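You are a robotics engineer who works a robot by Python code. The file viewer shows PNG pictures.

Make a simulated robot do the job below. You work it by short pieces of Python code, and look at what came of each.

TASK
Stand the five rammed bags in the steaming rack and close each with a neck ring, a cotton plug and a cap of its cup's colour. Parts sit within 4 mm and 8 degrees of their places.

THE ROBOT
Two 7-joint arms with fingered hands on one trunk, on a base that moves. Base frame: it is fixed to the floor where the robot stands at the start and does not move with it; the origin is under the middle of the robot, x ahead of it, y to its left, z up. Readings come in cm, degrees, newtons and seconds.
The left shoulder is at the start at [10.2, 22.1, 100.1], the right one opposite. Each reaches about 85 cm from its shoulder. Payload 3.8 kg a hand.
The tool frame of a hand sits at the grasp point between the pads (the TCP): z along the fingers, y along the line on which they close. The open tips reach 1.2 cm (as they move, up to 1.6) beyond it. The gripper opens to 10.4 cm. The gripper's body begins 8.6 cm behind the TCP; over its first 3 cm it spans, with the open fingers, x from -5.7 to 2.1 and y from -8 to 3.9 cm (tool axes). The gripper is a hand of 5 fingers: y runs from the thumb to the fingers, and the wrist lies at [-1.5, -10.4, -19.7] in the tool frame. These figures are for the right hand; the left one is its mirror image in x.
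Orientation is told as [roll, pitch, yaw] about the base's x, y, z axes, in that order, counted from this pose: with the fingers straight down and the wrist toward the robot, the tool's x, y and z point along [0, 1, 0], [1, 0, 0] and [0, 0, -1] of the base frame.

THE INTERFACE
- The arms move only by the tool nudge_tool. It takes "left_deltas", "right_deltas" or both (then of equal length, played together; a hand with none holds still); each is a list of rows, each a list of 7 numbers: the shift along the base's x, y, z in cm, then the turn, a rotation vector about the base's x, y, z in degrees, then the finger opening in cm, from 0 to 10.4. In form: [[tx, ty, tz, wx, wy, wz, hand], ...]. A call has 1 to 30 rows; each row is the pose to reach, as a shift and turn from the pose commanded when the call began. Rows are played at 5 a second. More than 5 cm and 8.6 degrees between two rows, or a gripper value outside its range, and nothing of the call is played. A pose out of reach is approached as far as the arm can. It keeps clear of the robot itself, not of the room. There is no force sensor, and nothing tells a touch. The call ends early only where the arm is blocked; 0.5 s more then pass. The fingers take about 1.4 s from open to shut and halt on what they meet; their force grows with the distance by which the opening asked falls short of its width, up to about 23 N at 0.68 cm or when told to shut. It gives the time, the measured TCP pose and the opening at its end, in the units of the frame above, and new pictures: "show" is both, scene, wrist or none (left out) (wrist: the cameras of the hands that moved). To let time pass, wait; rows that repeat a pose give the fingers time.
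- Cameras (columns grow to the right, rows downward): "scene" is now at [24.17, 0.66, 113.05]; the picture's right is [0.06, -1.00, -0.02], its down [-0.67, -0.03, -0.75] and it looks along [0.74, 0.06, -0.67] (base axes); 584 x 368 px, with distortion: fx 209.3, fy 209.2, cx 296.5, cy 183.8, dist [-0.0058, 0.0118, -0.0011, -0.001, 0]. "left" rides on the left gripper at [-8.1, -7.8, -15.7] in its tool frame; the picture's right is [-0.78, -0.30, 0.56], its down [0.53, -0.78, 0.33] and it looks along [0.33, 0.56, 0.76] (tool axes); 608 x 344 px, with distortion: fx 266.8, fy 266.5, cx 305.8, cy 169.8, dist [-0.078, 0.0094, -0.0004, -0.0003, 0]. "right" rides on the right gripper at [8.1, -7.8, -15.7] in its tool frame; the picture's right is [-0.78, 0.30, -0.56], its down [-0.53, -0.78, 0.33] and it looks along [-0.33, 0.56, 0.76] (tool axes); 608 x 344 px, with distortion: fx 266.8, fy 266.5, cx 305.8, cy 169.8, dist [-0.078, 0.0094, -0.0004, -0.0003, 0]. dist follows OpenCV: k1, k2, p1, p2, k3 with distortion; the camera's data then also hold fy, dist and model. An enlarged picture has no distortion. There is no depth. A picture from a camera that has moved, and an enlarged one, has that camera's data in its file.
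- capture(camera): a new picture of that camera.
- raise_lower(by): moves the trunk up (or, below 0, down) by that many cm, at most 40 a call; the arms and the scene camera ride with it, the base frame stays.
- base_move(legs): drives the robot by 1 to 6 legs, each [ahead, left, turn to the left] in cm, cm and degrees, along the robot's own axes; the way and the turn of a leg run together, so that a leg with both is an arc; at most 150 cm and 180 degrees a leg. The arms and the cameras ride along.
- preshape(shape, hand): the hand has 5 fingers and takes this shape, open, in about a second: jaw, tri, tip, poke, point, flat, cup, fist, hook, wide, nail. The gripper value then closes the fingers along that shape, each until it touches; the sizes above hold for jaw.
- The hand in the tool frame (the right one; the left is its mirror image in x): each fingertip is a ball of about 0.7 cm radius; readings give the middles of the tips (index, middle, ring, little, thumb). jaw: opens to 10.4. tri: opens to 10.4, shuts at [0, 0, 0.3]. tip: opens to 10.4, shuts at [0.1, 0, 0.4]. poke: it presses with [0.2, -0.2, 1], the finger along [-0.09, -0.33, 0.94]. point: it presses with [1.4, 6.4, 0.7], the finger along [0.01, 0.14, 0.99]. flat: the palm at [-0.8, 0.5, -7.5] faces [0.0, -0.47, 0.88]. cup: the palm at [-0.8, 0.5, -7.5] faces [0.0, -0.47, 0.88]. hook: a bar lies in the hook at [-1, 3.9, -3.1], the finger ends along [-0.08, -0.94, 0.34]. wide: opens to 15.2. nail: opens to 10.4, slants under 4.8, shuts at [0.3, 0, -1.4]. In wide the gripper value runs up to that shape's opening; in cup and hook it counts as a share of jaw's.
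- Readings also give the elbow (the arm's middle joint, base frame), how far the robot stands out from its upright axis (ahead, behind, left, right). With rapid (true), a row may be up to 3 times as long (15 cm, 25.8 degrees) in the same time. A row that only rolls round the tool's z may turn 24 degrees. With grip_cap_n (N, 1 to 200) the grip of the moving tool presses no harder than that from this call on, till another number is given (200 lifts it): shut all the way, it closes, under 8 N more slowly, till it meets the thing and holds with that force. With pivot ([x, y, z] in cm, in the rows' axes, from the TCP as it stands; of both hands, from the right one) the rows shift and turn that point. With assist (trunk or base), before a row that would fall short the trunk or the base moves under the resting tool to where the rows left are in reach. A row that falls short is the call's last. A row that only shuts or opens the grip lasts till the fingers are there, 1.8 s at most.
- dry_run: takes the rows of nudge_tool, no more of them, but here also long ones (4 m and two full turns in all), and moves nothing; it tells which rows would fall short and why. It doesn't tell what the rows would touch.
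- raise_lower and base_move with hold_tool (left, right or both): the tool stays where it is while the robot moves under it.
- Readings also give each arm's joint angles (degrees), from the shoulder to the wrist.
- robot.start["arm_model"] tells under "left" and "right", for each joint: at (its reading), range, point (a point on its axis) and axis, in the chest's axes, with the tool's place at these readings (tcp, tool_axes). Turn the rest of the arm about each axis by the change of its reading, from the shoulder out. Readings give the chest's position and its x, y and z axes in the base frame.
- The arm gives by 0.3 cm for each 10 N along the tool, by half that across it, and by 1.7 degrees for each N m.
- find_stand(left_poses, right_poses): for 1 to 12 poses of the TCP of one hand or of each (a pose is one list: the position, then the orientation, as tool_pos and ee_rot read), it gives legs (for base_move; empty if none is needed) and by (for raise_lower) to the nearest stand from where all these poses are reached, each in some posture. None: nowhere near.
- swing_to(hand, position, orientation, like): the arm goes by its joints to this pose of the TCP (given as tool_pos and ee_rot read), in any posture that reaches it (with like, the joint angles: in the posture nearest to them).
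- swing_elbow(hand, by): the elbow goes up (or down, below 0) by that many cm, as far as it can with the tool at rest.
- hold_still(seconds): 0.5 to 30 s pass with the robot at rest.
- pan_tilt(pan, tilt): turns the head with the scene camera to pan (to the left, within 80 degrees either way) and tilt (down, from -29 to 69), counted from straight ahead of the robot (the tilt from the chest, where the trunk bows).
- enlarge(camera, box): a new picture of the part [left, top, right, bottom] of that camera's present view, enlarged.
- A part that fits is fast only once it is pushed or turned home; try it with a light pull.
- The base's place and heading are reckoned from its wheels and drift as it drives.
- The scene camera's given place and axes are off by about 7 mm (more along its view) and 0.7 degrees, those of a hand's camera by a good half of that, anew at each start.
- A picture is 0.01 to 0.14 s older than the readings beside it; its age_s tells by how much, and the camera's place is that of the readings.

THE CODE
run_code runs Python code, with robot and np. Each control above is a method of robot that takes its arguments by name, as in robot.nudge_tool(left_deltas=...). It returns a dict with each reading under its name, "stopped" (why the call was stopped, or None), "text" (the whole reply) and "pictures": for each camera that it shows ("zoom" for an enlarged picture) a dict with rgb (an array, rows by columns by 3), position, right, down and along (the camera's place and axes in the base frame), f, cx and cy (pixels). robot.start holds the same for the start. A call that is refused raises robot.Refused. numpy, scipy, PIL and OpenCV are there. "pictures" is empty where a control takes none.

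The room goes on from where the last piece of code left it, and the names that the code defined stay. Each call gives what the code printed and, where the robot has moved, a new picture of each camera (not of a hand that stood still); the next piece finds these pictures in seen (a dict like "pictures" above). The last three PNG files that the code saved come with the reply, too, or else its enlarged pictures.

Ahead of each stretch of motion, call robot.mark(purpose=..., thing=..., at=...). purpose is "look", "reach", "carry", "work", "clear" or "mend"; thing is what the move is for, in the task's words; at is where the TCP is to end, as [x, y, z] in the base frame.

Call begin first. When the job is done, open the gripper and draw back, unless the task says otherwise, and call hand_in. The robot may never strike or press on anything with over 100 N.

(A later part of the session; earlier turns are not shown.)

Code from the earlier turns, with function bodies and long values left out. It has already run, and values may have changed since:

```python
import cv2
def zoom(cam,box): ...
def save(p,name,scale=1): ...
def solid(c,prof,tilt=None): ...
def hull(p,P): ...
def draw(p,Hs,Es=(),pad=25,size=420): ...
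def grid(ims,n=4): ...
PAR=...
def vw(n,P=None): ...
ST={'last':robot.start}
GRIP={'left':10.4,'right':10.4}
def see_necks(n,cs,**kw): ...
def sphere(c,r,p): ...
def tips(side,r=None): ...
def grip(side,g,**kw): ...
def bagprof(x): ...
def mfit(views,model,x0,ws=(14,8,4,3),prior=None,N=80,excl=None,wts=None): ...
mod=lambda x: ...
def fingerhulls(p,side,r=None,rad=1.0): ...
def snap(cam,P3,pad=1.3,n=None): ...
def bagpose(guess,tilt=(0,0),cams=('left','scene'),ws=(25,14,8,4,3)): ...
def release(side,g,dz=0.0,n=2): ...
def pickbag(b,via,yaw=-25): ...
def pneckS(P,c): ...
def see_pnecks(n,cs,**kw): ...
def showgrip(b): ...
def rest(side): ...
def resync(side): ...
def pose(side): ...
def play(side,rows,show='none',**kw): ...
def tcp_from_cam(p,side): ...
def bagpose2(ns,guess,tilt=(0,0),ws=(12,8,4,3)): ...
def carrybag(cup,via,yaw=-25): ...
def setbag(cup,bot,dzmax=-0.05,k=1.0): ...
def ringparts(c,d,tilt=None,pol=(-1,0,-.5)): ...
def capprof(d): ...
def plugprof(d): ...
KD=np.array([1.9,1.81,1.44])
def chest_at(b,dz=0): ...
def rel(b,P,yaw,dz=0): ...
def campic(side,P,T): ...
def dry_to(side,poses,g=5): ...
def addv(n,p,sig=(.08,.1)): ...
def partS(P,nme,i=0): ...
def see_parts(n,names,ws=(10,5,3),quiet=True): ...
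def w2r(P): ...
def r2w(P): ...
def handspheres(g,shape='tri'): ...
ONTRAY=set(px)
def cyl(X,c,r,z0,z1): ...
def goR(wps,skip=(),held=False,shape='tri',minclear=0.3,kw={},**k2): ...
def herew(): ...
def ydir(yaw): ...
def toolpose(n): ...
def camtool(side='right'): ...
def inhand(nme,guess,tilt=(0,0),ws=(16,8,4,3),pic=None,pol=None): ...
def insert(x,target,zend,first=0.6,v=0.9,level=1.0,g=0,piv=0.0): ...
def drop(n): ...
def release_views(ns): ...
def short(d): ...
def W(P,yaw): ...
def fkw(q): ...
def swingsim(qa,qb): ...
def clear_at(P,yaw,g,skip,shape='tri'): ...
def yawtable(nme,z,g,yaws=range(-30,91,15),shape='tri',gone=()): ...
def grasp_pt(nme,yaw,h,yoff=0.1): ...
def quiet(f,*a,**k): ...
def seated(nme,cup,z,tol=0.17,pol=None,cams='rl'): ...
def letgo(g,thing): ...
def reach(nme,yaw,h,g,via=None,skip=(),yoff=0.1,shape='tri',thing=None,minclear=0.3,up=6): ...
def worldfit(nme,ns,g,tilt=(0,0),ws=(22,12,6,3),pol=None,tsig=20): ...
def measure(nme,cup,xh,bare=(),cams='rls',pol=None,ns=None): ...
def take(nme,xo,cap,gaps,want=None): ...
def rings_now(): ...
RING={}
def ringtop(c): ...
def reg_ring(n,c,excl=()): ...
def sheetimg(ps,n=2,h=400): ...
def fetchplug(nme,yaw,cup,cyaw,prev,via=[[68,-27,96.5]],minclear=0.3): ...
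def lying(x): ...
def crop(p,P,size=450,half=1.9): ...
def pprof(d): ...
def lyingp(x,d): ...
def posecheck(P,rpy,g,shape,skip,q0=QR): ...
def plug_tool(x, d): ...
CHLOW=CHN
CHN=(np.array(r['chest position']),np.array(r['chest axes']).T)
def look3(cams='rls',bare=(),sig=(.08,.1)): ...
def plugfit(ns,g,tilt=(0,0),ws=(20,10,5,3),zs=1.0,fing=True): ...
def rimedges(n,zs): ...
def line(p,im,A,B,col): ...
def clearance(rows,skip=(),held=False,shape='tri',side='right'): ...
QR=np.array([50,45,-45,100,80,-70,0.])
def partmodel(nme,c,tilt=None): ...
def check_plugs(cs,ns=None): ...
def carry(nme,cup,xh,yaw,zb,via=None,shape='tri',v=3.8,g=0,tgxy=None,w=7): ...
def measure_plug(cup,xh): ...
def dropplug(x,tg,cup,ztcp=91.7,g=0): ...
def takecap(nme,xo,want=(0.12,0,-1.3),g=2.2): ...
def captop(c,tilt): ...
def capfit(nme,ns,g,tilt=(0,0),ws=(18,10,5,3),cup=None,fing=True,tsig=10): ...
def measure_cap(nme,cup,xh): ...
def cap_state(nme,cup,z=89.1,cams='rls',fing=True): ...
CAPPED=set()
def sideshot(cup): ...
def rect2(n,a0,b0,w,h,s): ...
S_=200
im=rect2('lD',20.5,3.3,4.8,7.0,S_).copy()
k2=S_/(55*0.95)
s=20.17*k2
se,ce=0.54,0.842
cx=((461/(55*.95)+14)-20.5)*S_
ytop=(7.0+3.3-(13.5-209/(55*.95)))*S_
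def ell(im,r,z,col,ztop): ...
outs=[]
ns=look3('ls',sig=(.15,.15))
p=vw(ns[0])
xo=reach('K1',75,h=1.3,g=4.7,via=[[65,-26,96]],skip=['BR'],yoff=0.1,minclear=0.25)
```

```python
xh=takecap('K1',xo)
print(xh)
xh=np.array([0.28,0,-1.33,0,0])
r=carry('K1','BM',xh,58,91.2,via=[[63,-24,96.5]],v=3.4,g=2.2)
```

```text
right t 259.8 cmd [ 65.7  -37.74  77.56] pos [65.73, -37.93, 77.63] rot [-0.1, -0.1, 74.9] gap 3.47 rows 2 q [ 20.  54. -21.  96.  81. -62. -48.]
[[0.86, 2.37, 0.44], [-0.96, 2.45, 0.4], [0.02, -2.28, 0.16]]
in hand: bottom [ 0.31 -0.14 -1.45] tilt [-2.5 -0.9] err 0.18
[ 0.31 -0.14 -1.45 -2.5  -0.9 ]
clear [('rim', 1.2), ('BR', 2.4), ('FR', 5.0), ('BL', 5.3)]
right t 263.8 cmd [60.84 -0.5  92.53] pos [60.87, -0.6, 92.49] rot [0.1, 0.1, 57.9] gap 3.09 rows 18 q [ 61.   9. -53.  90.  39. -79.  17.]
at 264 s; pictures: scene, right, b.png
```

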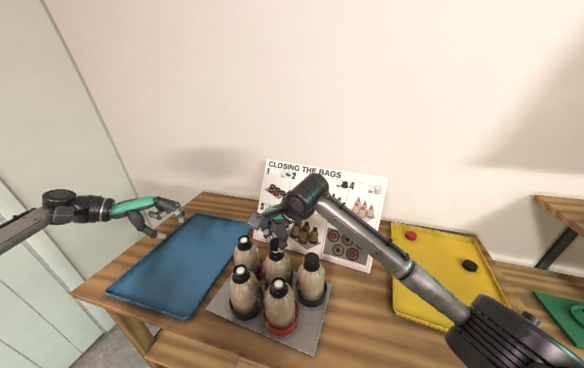

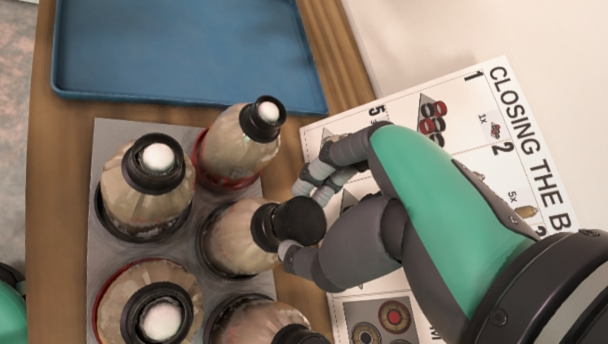

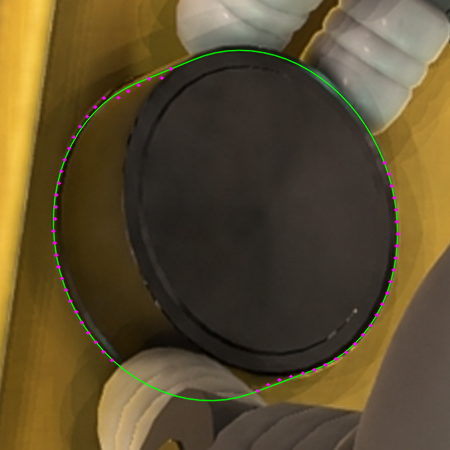

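```python
x,tg=measure_cap('K1','BM',xh)
print(ST['last']['right_fingertips'])
z=zoom('right',[250,150,380,290]); save(z['rgb'],'b.png')
```

```text
{'r46': (28, [0.04, 0.08, 0.06, -0.02, 0.01, -0.1]), 'l46': (104, [-0.01, 0.08, -0.13, 0.01, 0.11, -0.17]), 's46': (67, [0.0, 0.04, -0.02, 0.02, -0.01, 0.01])}
tool [60.81 -0.3  92.56] cmd [60.75 -0.23 92.53]
cap bottom [61.12 -0.26 91.13] tilt [-1.1  -1.49] err 0.35
target [60.9   0.01] miss [-0.22  0.27] in hand [ 0.19 -0.25 -1.44]
[[0.79, 2.32, 0.36], [-0.84, 2.39, 0.22], [-2.52, -0.38, -6.68], [-3.77, -0.5, -7.08], [0.1, -2.24, 0.31]]
at 264 s; pictures: a.png, b.png
```

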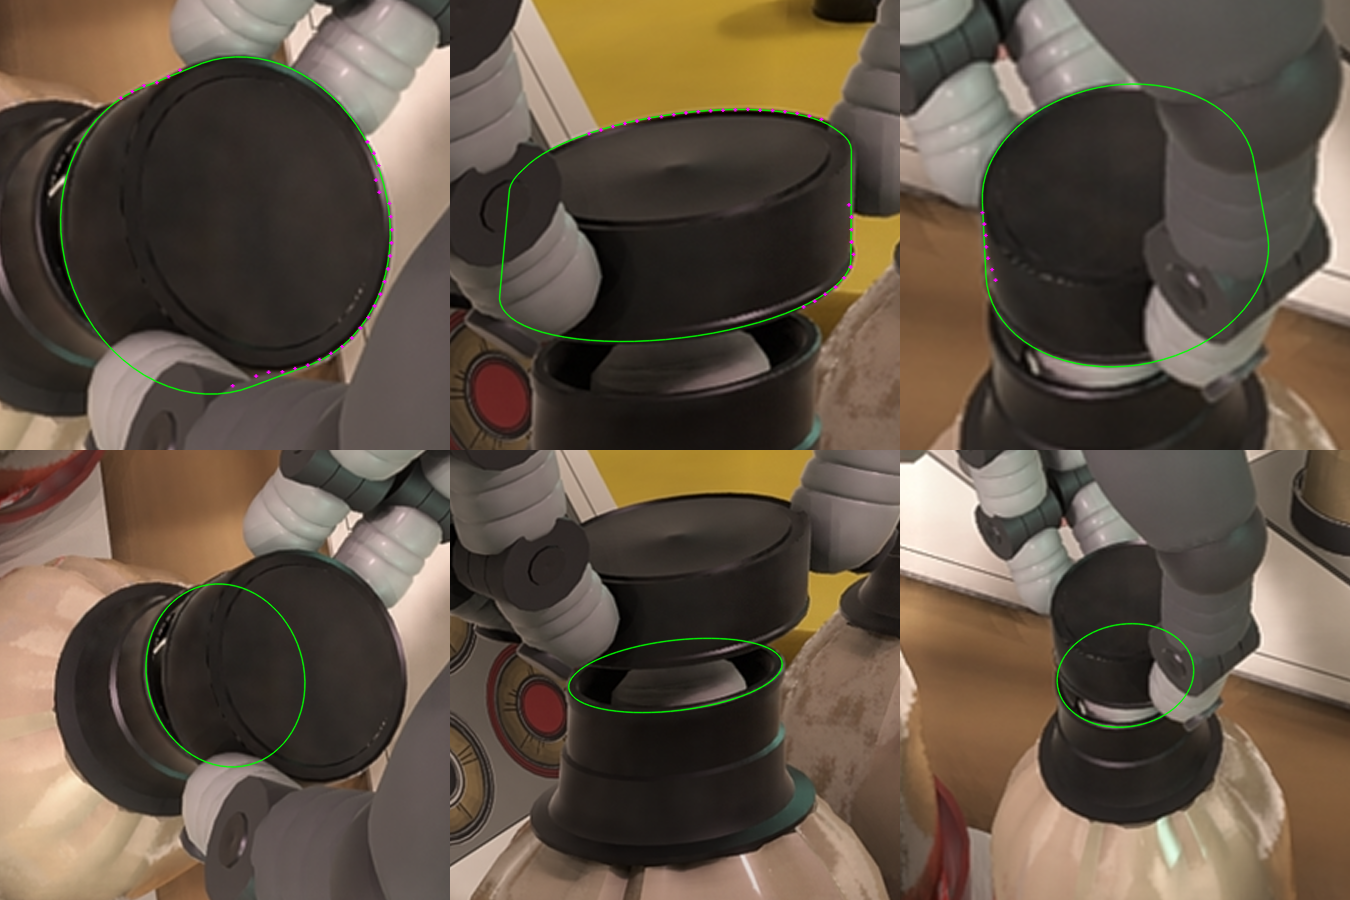

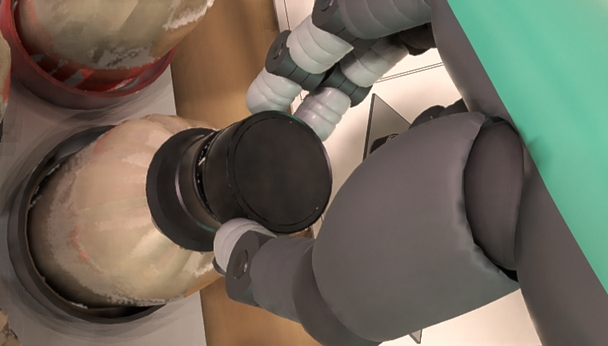

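```python
release_views(ST['ns']); r=insert(x,tg,88.9,level=0.7,g=2.2,first=0.5)
x2=cap_state('K1','BM',z=89.2)
```

```text
shift [-0.19  0.26 -2.22] rpy [ 1.29 -0.11 58.  ]
right t 265.1 cmd [60.64 -0.24 90.31] pos [60.67, -0.3, 90.68] rot [1.4, -0.2, 57.9] gap 3.2 rows 4 q [ 59.   9. -53.  89.  38. -76.  17.]
{'r47': (27, [0.17, 0.08, 0.06, 0.04, -0.06, 0.02]), 'l47': (102, [-0.0, 0.09, -0.12, 0.0, 0.1, -0.17]), 's47': (76, [0.01, 0.04, -0.03, 0.02, 0.01, 0.02])}
tool [60.63 -0.05 90.58] cmd [60.55  0.02 90.31]
cap bottom [60.93  0.04 89.31] tilt [2.3  2.46] err 0.21
vs ring [0.04 0.03 1.45]
in hand [ 0.23 -0.24 -1.27]
at 265 s; pictures: scene, right, a.png
```

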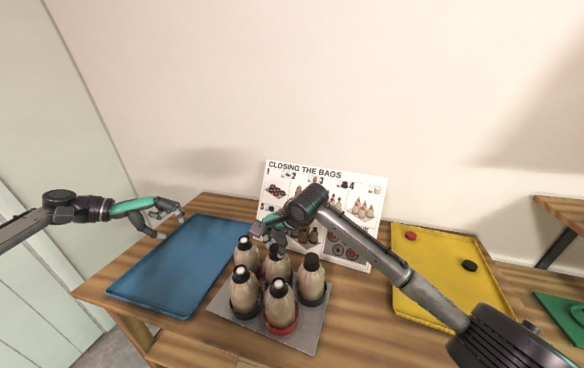

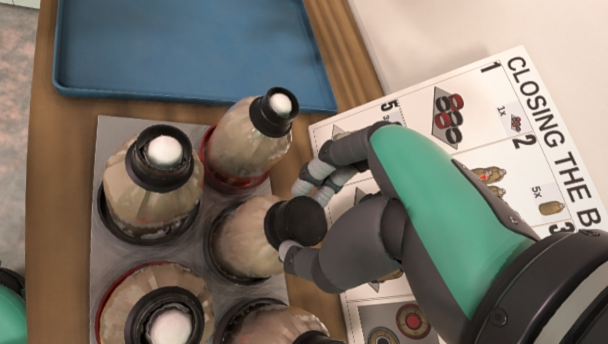

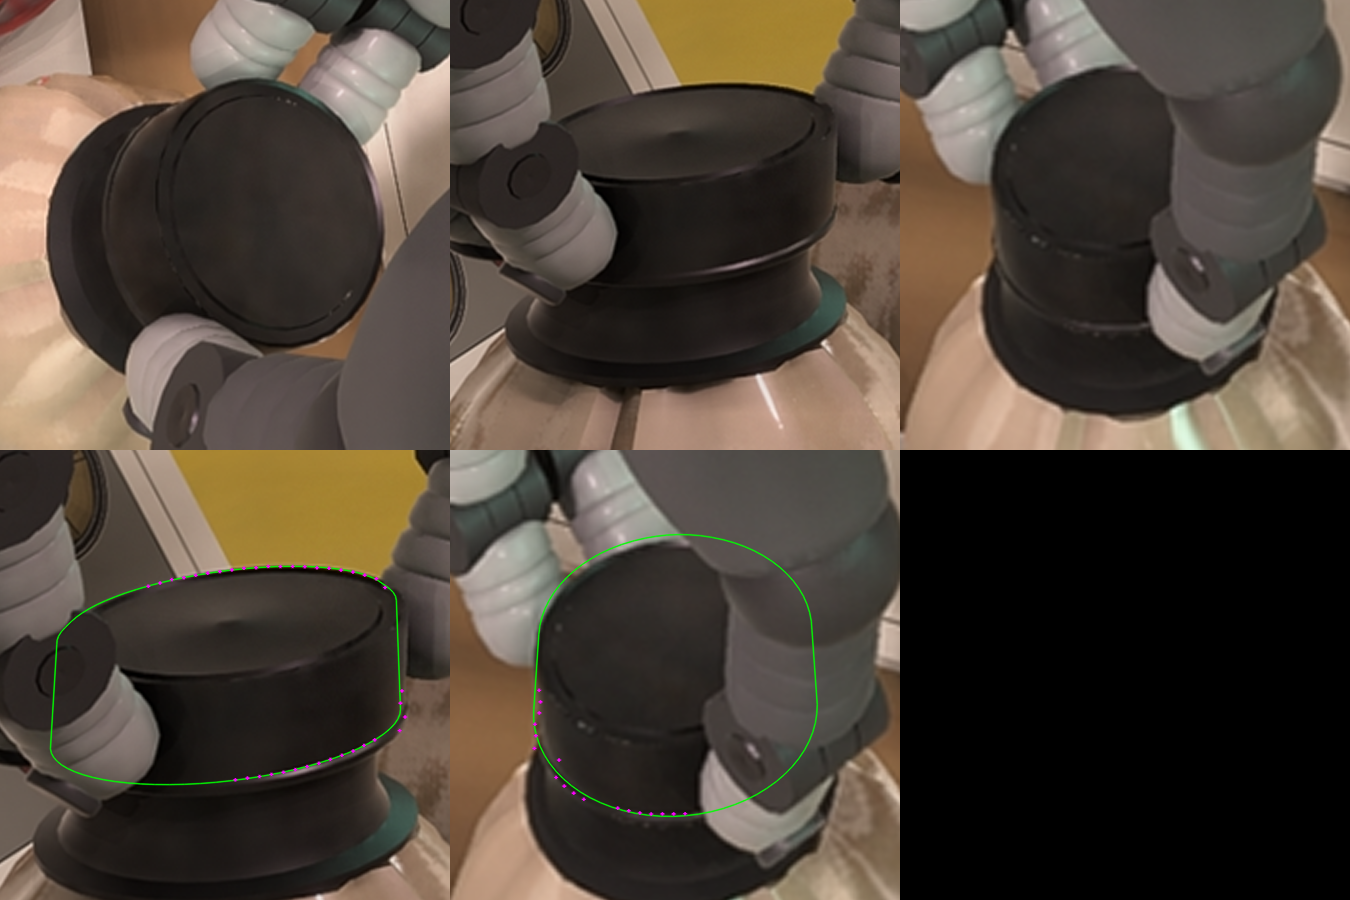

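```python
def seatview(cup,cams='ls',z=89.18):
    ns=look3(cams,sig=(.15,.15)); ims=[]
    for n in ns:
        p=vw(n); ims.append(draw(p,[hull(p,solid([*RING[cup][:2],z],capprof(KD)))],size=600,pad=40))
    release_views(ns); return ims
save(grid(seatview('BM'),2),'a.png')
```

```text
{'l48': (102, [-0.0, 0.09, -0.13, 0.0, 0.1, -0.16]), 's48': (76, [0.01, 0.04, -0.03, 0.02, 0.01, 0.02])}
at 265 s; pictures: a.png
```

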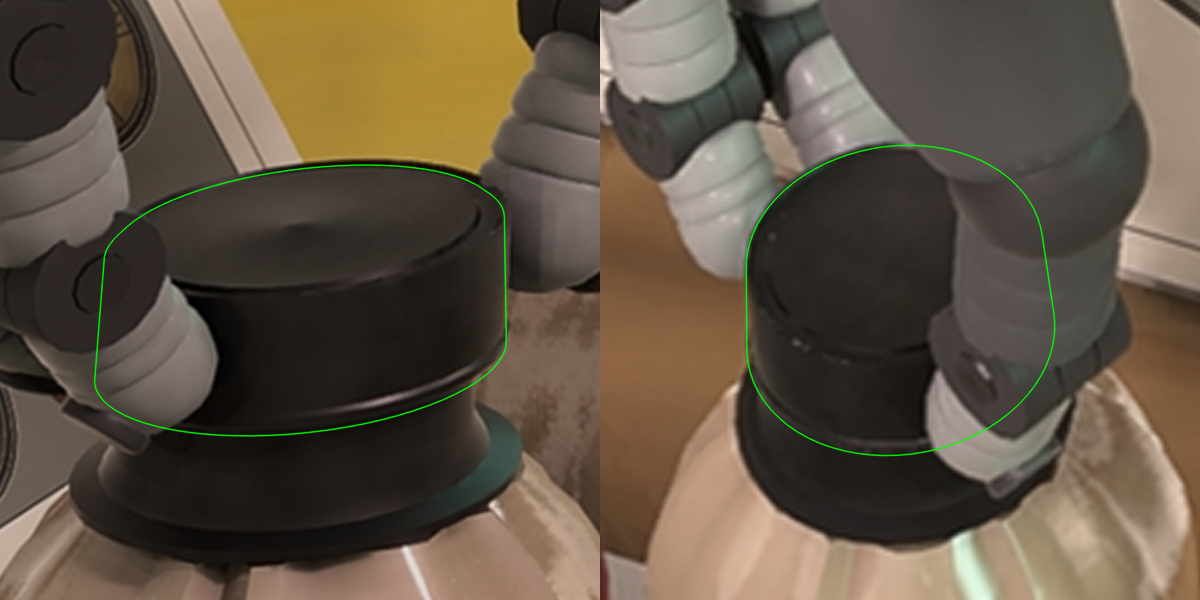

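```python
def letgo2(thing):
    robot.mark(purpose='clear',thing=thing,at=list(pose('right')[0]+[0,0,5]))
    return play('right',np.array([[0,0,0.35,0,0,0,4.7]]*3,float))
letgo2('black cap'); CAPPED.add('BM')
xo=reach('K3',12,h=1.3,g=4.7,via=[[68,-27,96.5]],skip=['BM'],yoff=0.1,minclear=0.25)
```

```text
right t 266.2 cmd [60.64 -0.24 90.66] pos [60.64, -0.33, 90.59] rot [1.4, -0.1, 57.9] gap 4.46 rows 3 q [ 59.   9. -53.  89.  39. -76.  17.]
clear [('FR', 3.4), ('BR', 3.6), ('BL', 3.7), ('FL', 6.2)]
right t 270.7 cmd [ 86.59 -54.52  77.56] pos [86.65, -54.73, 77.61] rot [-0.1, -0.2, 12.2] gap 4.58 rows 21 q [ 47.  43. -22.  50.  54. -50. -11.]
in hand: bottom [ 0.14  0.01 -1.55] tilt [-0.87 -0.72] err 0.2
at 271 s; pictures: scene, right, a.png
```

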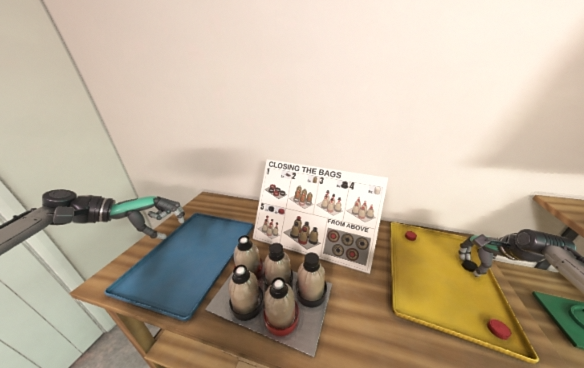

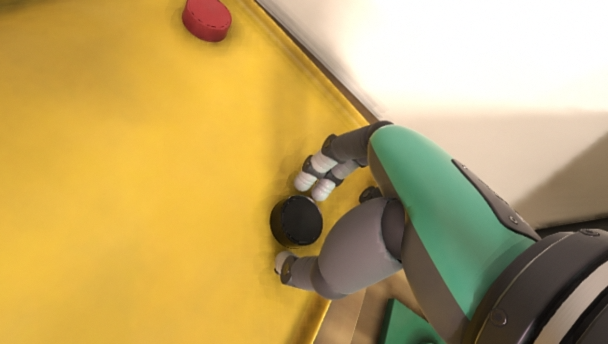

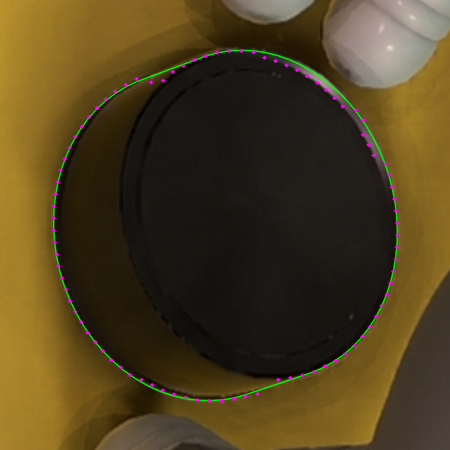

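```python
xh=takecap('K3',xo,want=(0.12,0,-1.35))
print(xh)
xh=np.array([0.26,-0.15,-1.38,0,0])
r=carry('K3','FL',xh,60,91.2,via=[[66,-26,96.5]],v=3.4,g=2.2)
```

```text
right t 271.6 cmd [ 86.59 -54.52  77.36] pos [86.52, -54.62, 77.47] rot [-0.1, -0.2, 12.2] gap 3.66 rows 2 q [ 47.  43. -22.  50.  54. -50. -11.]
[[0.89, 2.48, 0.3], [-0.89, 2.43, 0.37], [0.09, -2.33, 0.24]]
in hand: bottom [ 0.3   0.07 -1.25] tilt [-0.22 -1.12] err 0.15
[ 0.3   0.07 -1.25 -0.22 -1.12]
clear [('BR', 2.6), ('FR', 2.7), ('BM', 3.9), ('BL', 5.6)]
right t 277.4 cmd [51.79  4.78 92.58] pos [51.8, 4.54, 92.74] rot [0.2, 0.4, 59.9] gap 3.36 rows 27 q [ 60.   1. -60.  94.  33. -83.  27.]
at 277 s; pictures: scene, right, b.png
```

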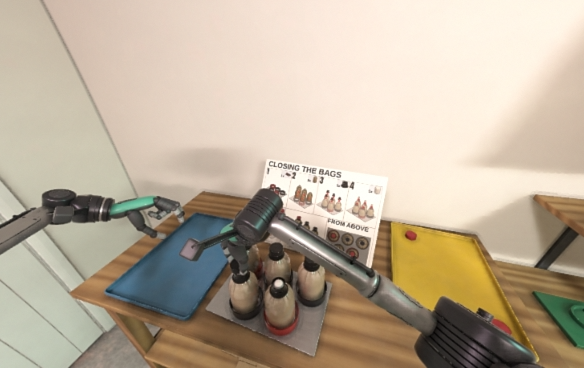

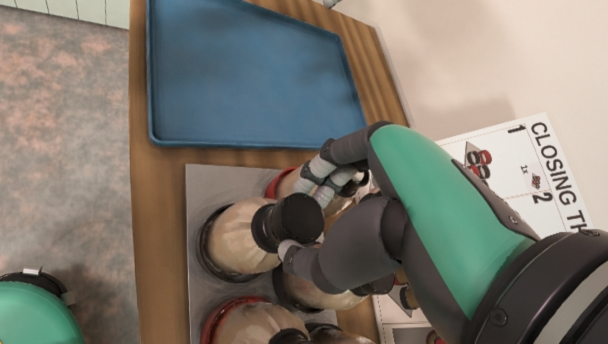

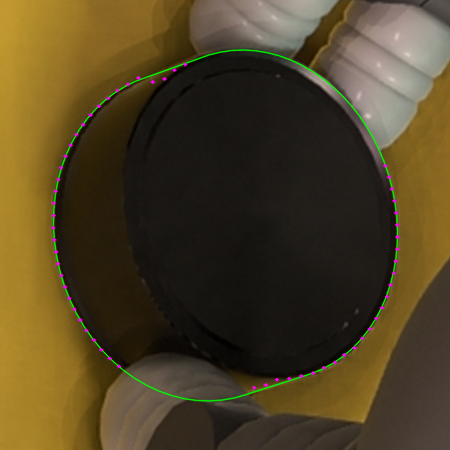

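```python
xh=np.array([0.28,0.05,-1.25,0,0])
x,tg=measure_cap('K3','FL',xh)
```

```text
{'r49': (11, [0.12, 0.04, 0.05, 0.03, -0.04, 0.04]), 'l49': (119, [0.0, 0.1, -0.13, 0.01, 0.11, -0.16]), 's49': (107, [0.01, 0.03, -0.02, 0.03, 0.0, 0.02])}
tool [51.73  4.85 92.69] cmd [51.65  4.96 92.58]
cap bottom [51.79  5.1  91.35] tilt [-0.94 -0.85] err 0.35
target [51.9   5.11] miss [0.11 0.01] in hand [ 0.26  0.06 -1.35]
at 277 s; pictures: a.png
```

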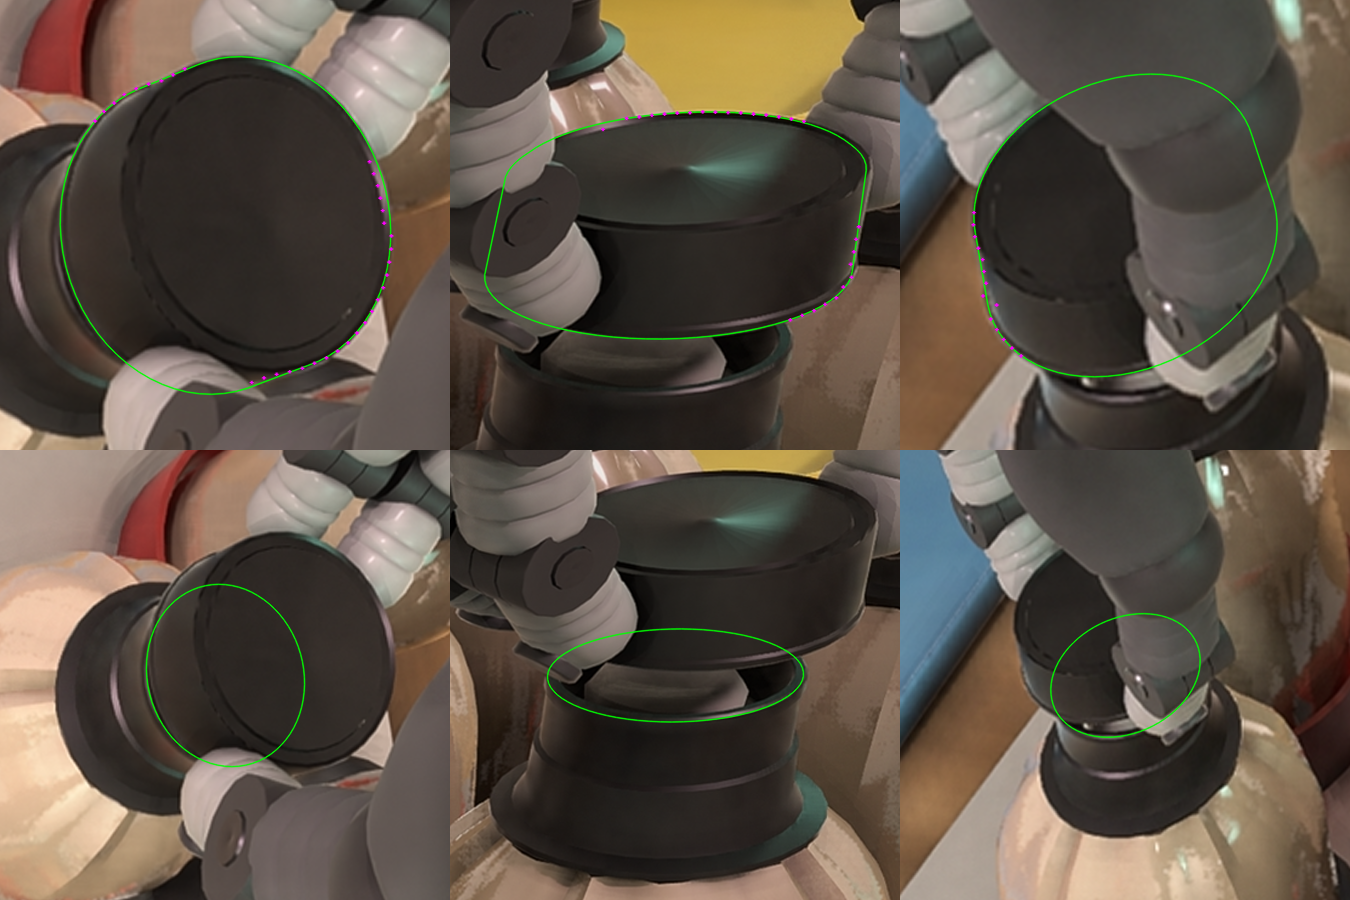

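```python
release_views(ST['ns']); r=insert(x,tg,88.9,level=0.7,g=2.2,first=0.5)
save(grid(seatview('FL'),2),'a.png')
```

```text
shift [ 0.12 -0.01 -2.45] rpy [ 0.85 -0.28 60.  ]
right t 278.6 cmd [51.91  4.77 90.13] pos [52.0, 4.61, 90.48] rot [0.8, -0.4, 59.9] gap 3.41 rows 4 q [ 58.   2. -61.  93.  32. -80.  27.]
{'l50': (120, [-0.0, 0.1, -0.14, -0.0, 0.11, -0.16]), 's50': (123, [0.01, 0.04, -0.03, 0.03, 0.01, 0.01])}
at 279 s; pictures: scene, right, a.png
```

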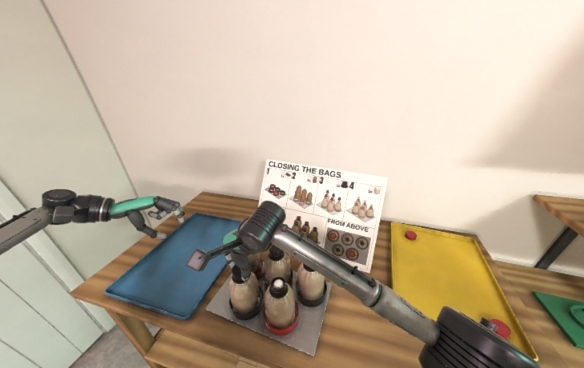

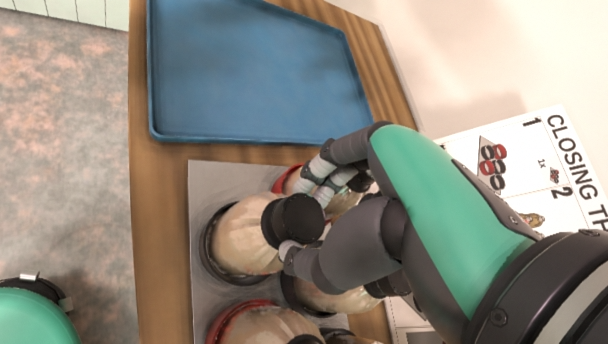

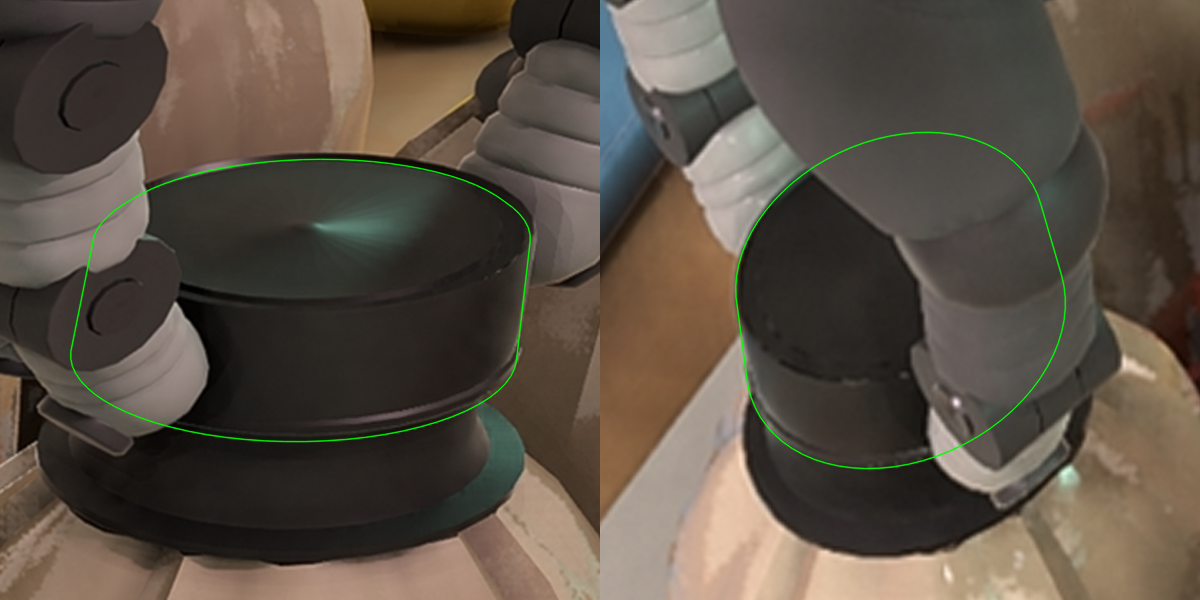

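```python
letgo2('black cap'); CAPPED.add('FL')
xo=reach('D1',60,h=1.3,g=4.7,via=[[63,-28,96]],skip=['FL'],yoff=0.1,minclear=0.25)
```

```text
right t 279.7 cmd [51.91  4.77 90.48] pos [51.88, 4.71, 90.35] rot [0.9, -0.1, 59.9] gap 4.53 rows 3 q [ 58.   2. -61.  94.  32. -80.  27.]
clear [('rim', 1.7), ('FR', 3.3), ('BL', 4.0), ('BR', 4.3)]
right t 284.2 cmd [ 67.77 -54.97  77.56] pos [67.88, -54.97, 77.56] rot [0.0, -0.1, 59.8] gap 4.63 rows 21 q [  0.  61.   3.  86.  93. -61. -58.]
in hand: bottom [ 0.09  0.04 -1.36] tilt [-0.91 -2.02] err 0.15
at 284 s; pictures: scene, right, a.png
```

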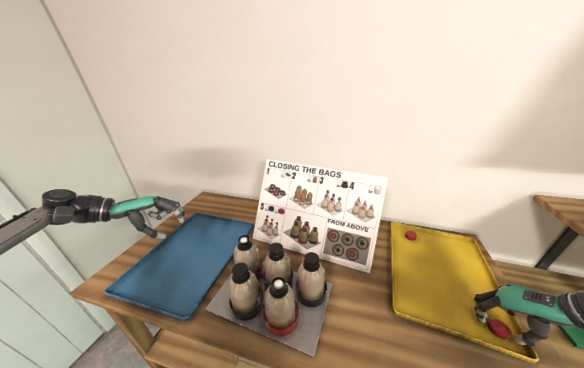

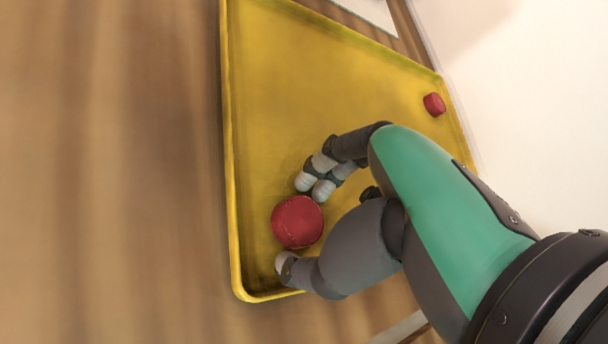

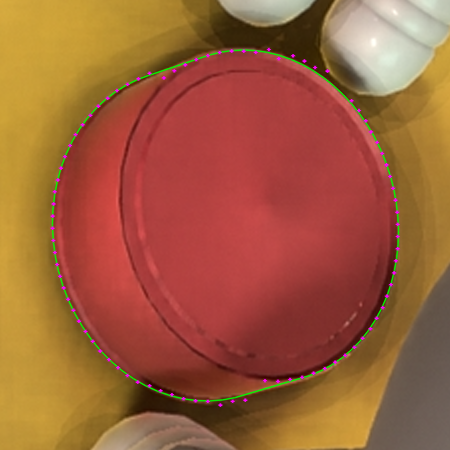

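```python
xh=takecap('D1',xo,want=(0.12,0,-1.33))
print(xh)
xh=np.array([0.25,0.0,-1.33,0,0])
r=carry('D1','FR',xh,60,91.2,via=[[59,-27,96]],v=3.4,g=2.2)
x,tg=measure_cap('D1','FR',xh)
```

```text
right t 284.9 cmd [ 67.77 -54.97  77.56] pos [67.76, -55.0, 77.69] rot [-0.1, 0.1, 59.9] gap 3.49 rows 1 q [  0.  62.   3.  86.  93. -61. -58.]
[[0.84, 2.44, 0.4], [-0.91, 2.32, 0.24], [-0.01, -2.4, 0.33]]
in hand: bottom [ 0.08  0.03 -1.29] tilt [-0.66 -2.04] err 0.12
[ 0.08  0.03 -1.29 -0.66 -2.04]
clear [('rim', 2.1), ('BR', 4.6), ('FL', 5.3), ('BM', 5.4)]
right t 289.8 cmd [51.88 -5.33 92.53] pos [51.95, -5.35, 92.57] rot [0.0, 0.1, 59.9] gap 3.22 rows 22 q [ 54.  18. -56. 114.  37. -86.  27.]
{'r51': (43, [0.13, -0.04, 0.1, -0.04, -0.03, 0.04]), 'l51': (119, [0.0, 0.09, -0.12, 0.01, 0.11, -0.17]), 's51': (90, [0.01, 0.04, -0.02, 0.02, -0.0, -0.0])}
tool [51.99 -5.2  92.54] cmd [51.84 -5.15 92.53]
cap bottom [51.99 -5.04 91.14] tilt [-0.86 -0.2 ] err 0.29
target [51.96 -4.93] miss [-0.03  0.11] in hand [ 0.15  0.08 -1.4 ]
at 290 s; pictures: scene, right, b.png, a.png
```

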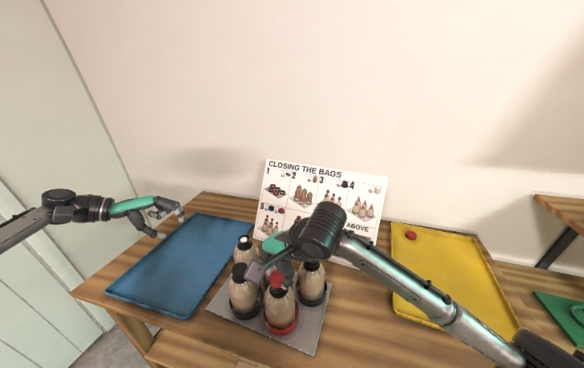

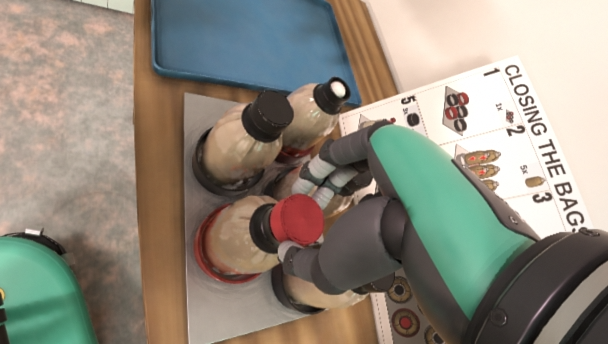

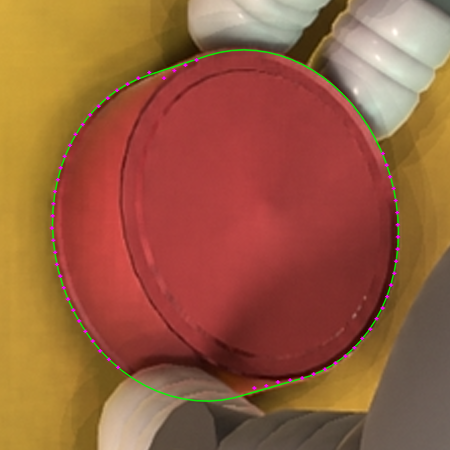

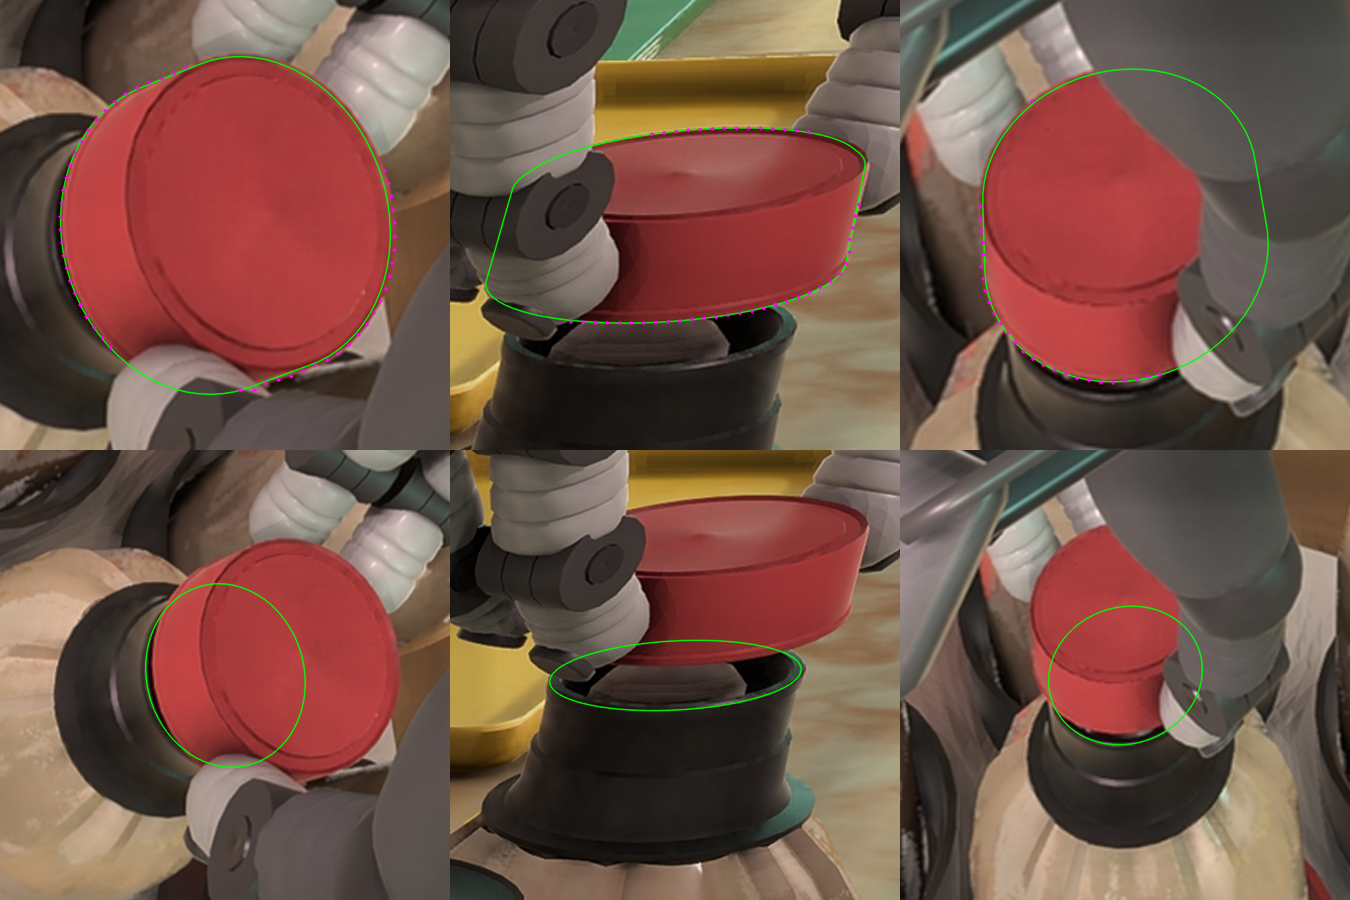

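```python
release_views(ST['ns']); r=insert(x,tg,88.9,level=0.7,g=2.2,first=0.5)
x2=cap_state('D1','FR',z=89.2,cams='ls')
save(grid(seatview('FR'),2),'b.png')
```

```text
shift [-0.03  0.09 -2.24] rpy [ 0.42 -0.46 60.  ]
right t 290.8 cmd [51.85 -5.24 90.29] pos [51.72, -5.24, 90.5] rot [0.4, -0.4, 59.9] gap 3.22 rows 4 q [ 51.  19. -57. 114.  36. -83.  26.]
{'l52': (119, [-0.01, 0.11, -0.12, 0.01, 0.1, -0.15]), 's52': (116, [0.0, 0.04, -0.0, 0.02, 0.0, 0.01])}
cap bottom [51.88 -4.95 89.19] tilt [-0.16  0.21] err 0.15
vs ring [-0.08 -0.02  1.36]
{'l53': (119, [-0.01, 0.11, -0.12, 0.01, 0.1, -0.15]), 's53': (116, [0.0, 0.04, -0.0, 0.02, 0.0, 0.01])}
at 291 s; pictures: scene, right, a.png, b.png
```

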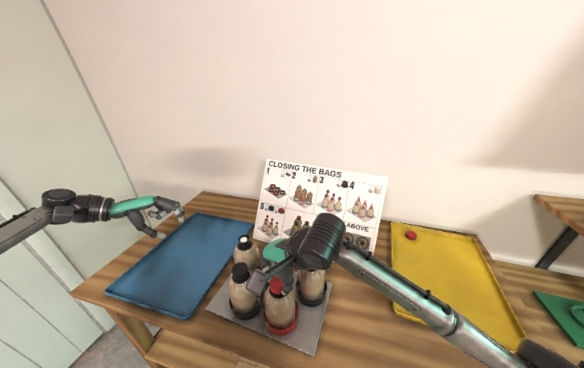

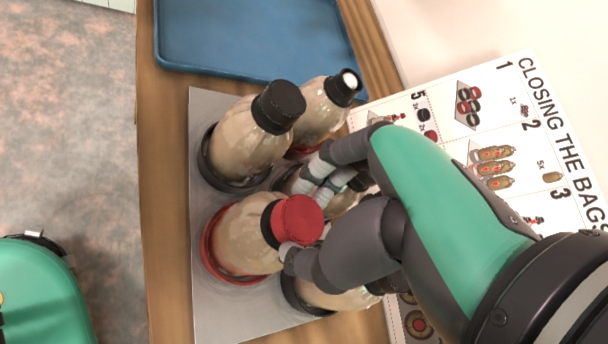

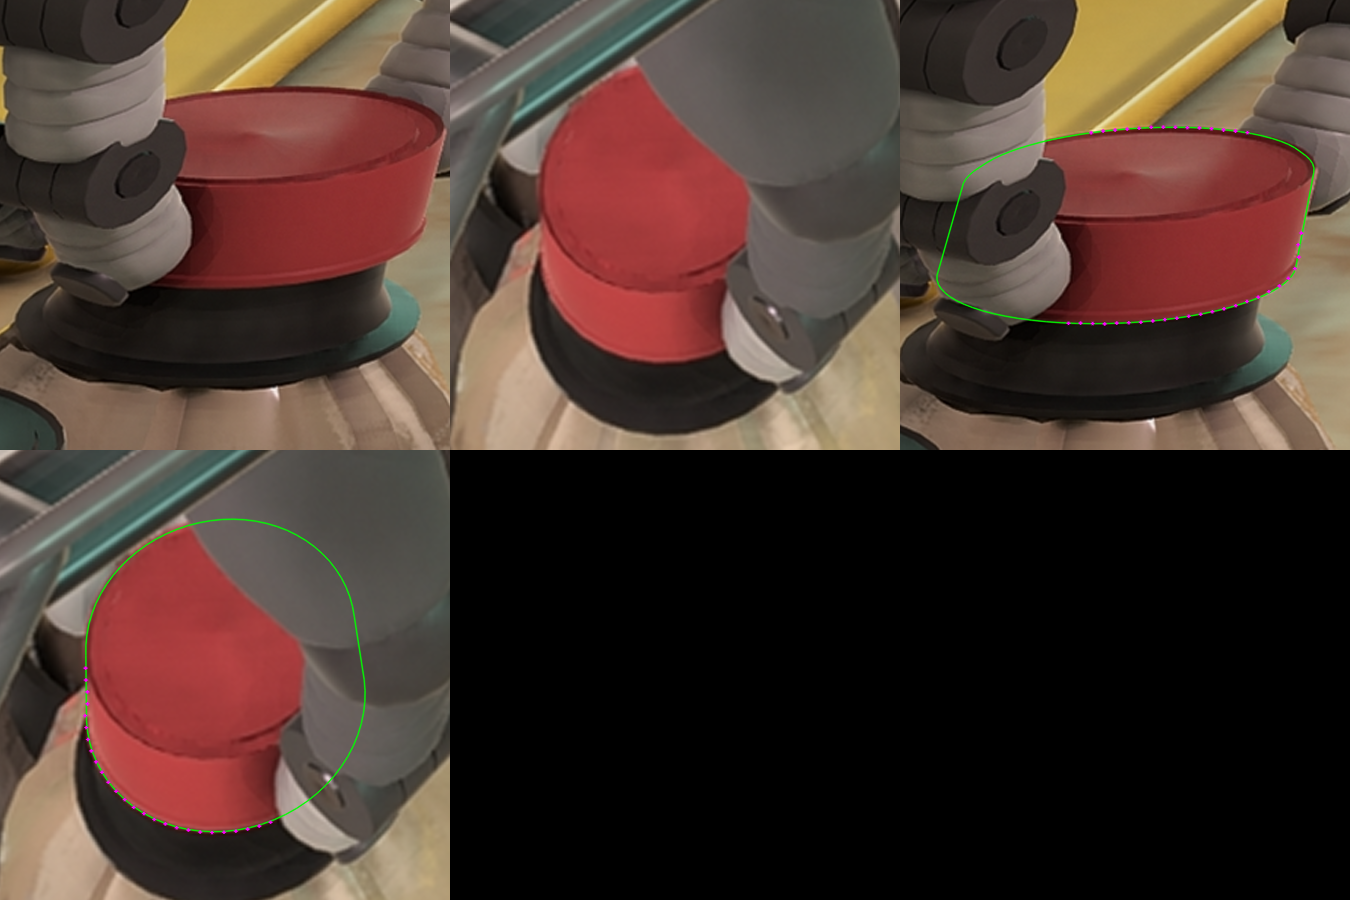

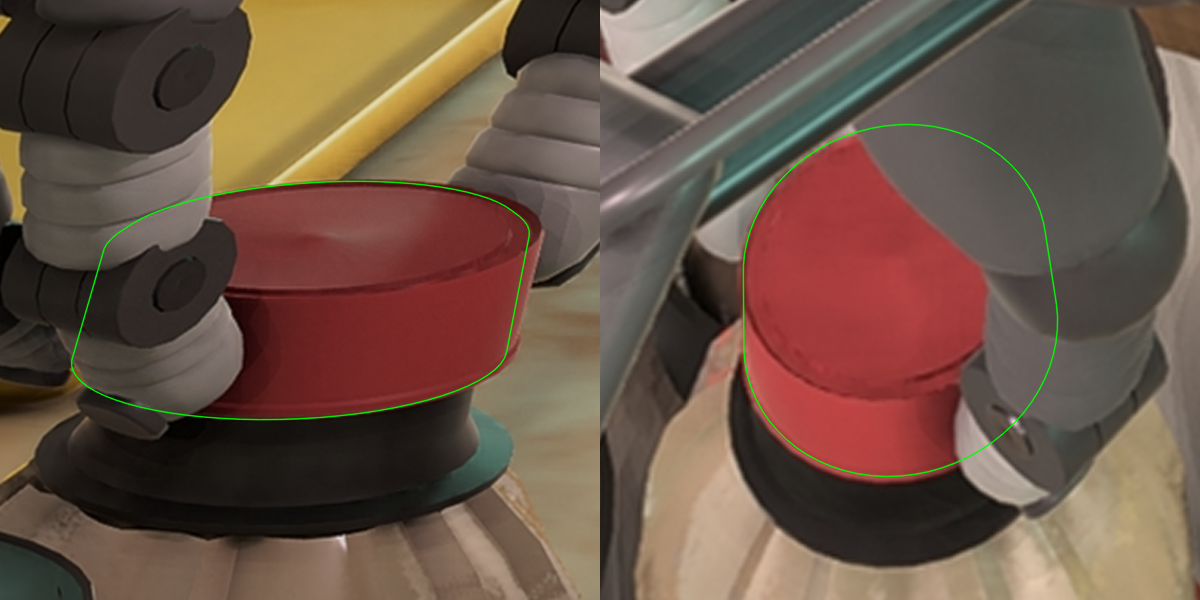

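```python
print(CHN,CHLOW,QR)
print({k:v for k,v in ST['last'].items() if k not in('text','pictures')})
P=np.r_[PAR['D2'],77.6]
for y in (0,15,30,45): print(y,clear_at(P,y,4.7,['D2']))
print(dry_to('right',[[*w2r([65,-25,97]),0,0,40],[*w2r(P+[0,0,7]),0,0,15],[*w2r(P),0,0,15]])['text'])
```

```text
(array([ 13.07, -24.33, 116.83]), array([[ 0.95, -0.28,  0.12],
       [ 0.28,  0.96,  0.04],
       [-0.12, -0.  ,  0.99]])) (array([ 18.53, -22.69, 101.43]), array([[ 0.91, -0.28,  0.31],
       [ 0.27,  0.96,  0.09],
       [-0.32, -0.  ,  0.95]])) [ 50.  45. -45. 100.  80. -70.   0.]
{'stopped': None, 'time': 290.8, 'left_tool_pos': [55.28, 29.04, 93.54], 'left_ee_rot': [-25.3, -24.8, -21.9], 'left_finger_gap': 4.57, 'left_shape': 'tri', 'left_fingertips': [[-0.79, 2.99, 0.43], [0.85, 3.05, 0.35], [2.47, -0.63, -5.59], [3.62, -0.7, -6.16], [-0.04, -3.0, 0.33]], 'left_joint angles': [57.9, 60.8, -45.5, 53.5, 136.7, -74.2, -61.9], 'left_elbow': [16.66, 25.38, 107.72], 'right_tool_pos': [51.72, -5.24, 90.5], 'right_ee_rot': [0.4, -0.4, 59.9], 'right_finger_gap': 3.22, 'right_shape': 'tri', 'right_fingertips': [[0.87, 2.3, 0.4], [-0.83, 2.24, 0.37], [-2.49, -0.43, -6.58], [-3.66, -0.65, -6.96], [0.0, -2.42, 0.38]], 'right_joint angles': [51.4, 19.2, -56.7, 113.9, 35.7, -83.0, 26.5], 'right_elbow': [45.16, -45.51, 97.37], "right joints allow a turn about the tool's z of": [60.0, -190.0], 'trunk travel left (down, up)': [-24.1, 21.6], 'robot x, y, heading': [12.21, -24.33, 16.3], 'stands out': [62.1, 37.1, 63.1, 35.8], 'chest position': [12.94, -24.34, 116.77], 'chest axes': [[0.9513, 0.2826, -0.123], [-0.2848, 0.9586, -0.0001], [0.1179, 0.0351, 0.9924]], 'head pan, tilt': [3.8, 22.8]}
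0 [('sheet', 1.7), ('wall', 3.2), ('rim', 23.9), ('BR', 26.8)]
15 [('wall', 3.2), ('sheet', 3.4), ('rim', 24.0), ('BR', 26.9)]
30 [('wall', 2.5), ('sheet', 6.0), ('rim', 23.0), ('BR', 27.9)]
45 [('wall', 2.0), ('sheet', 8.9), ('rim', 22.7), ('BR', 29.8)]
right hand would fall short: row 2, 3 (row 2: the arm is stretched; short by 1.5 cm and 1.0 degrees; the last pose is in reach with the trunk moved by -15.0 cm; with assist the robot looks for a place from which the rows are in reach)
right fingertips at the last pose, as now bent (base frame): [[97.2, -37.1, 77.2], [97.6, -38.9, 77.2], [95.4, -41.2, 84.2], [95.6, -42.3, 84.6], [92.9, -39.2, 77.3]]
at 291 s; pictures: scene
```

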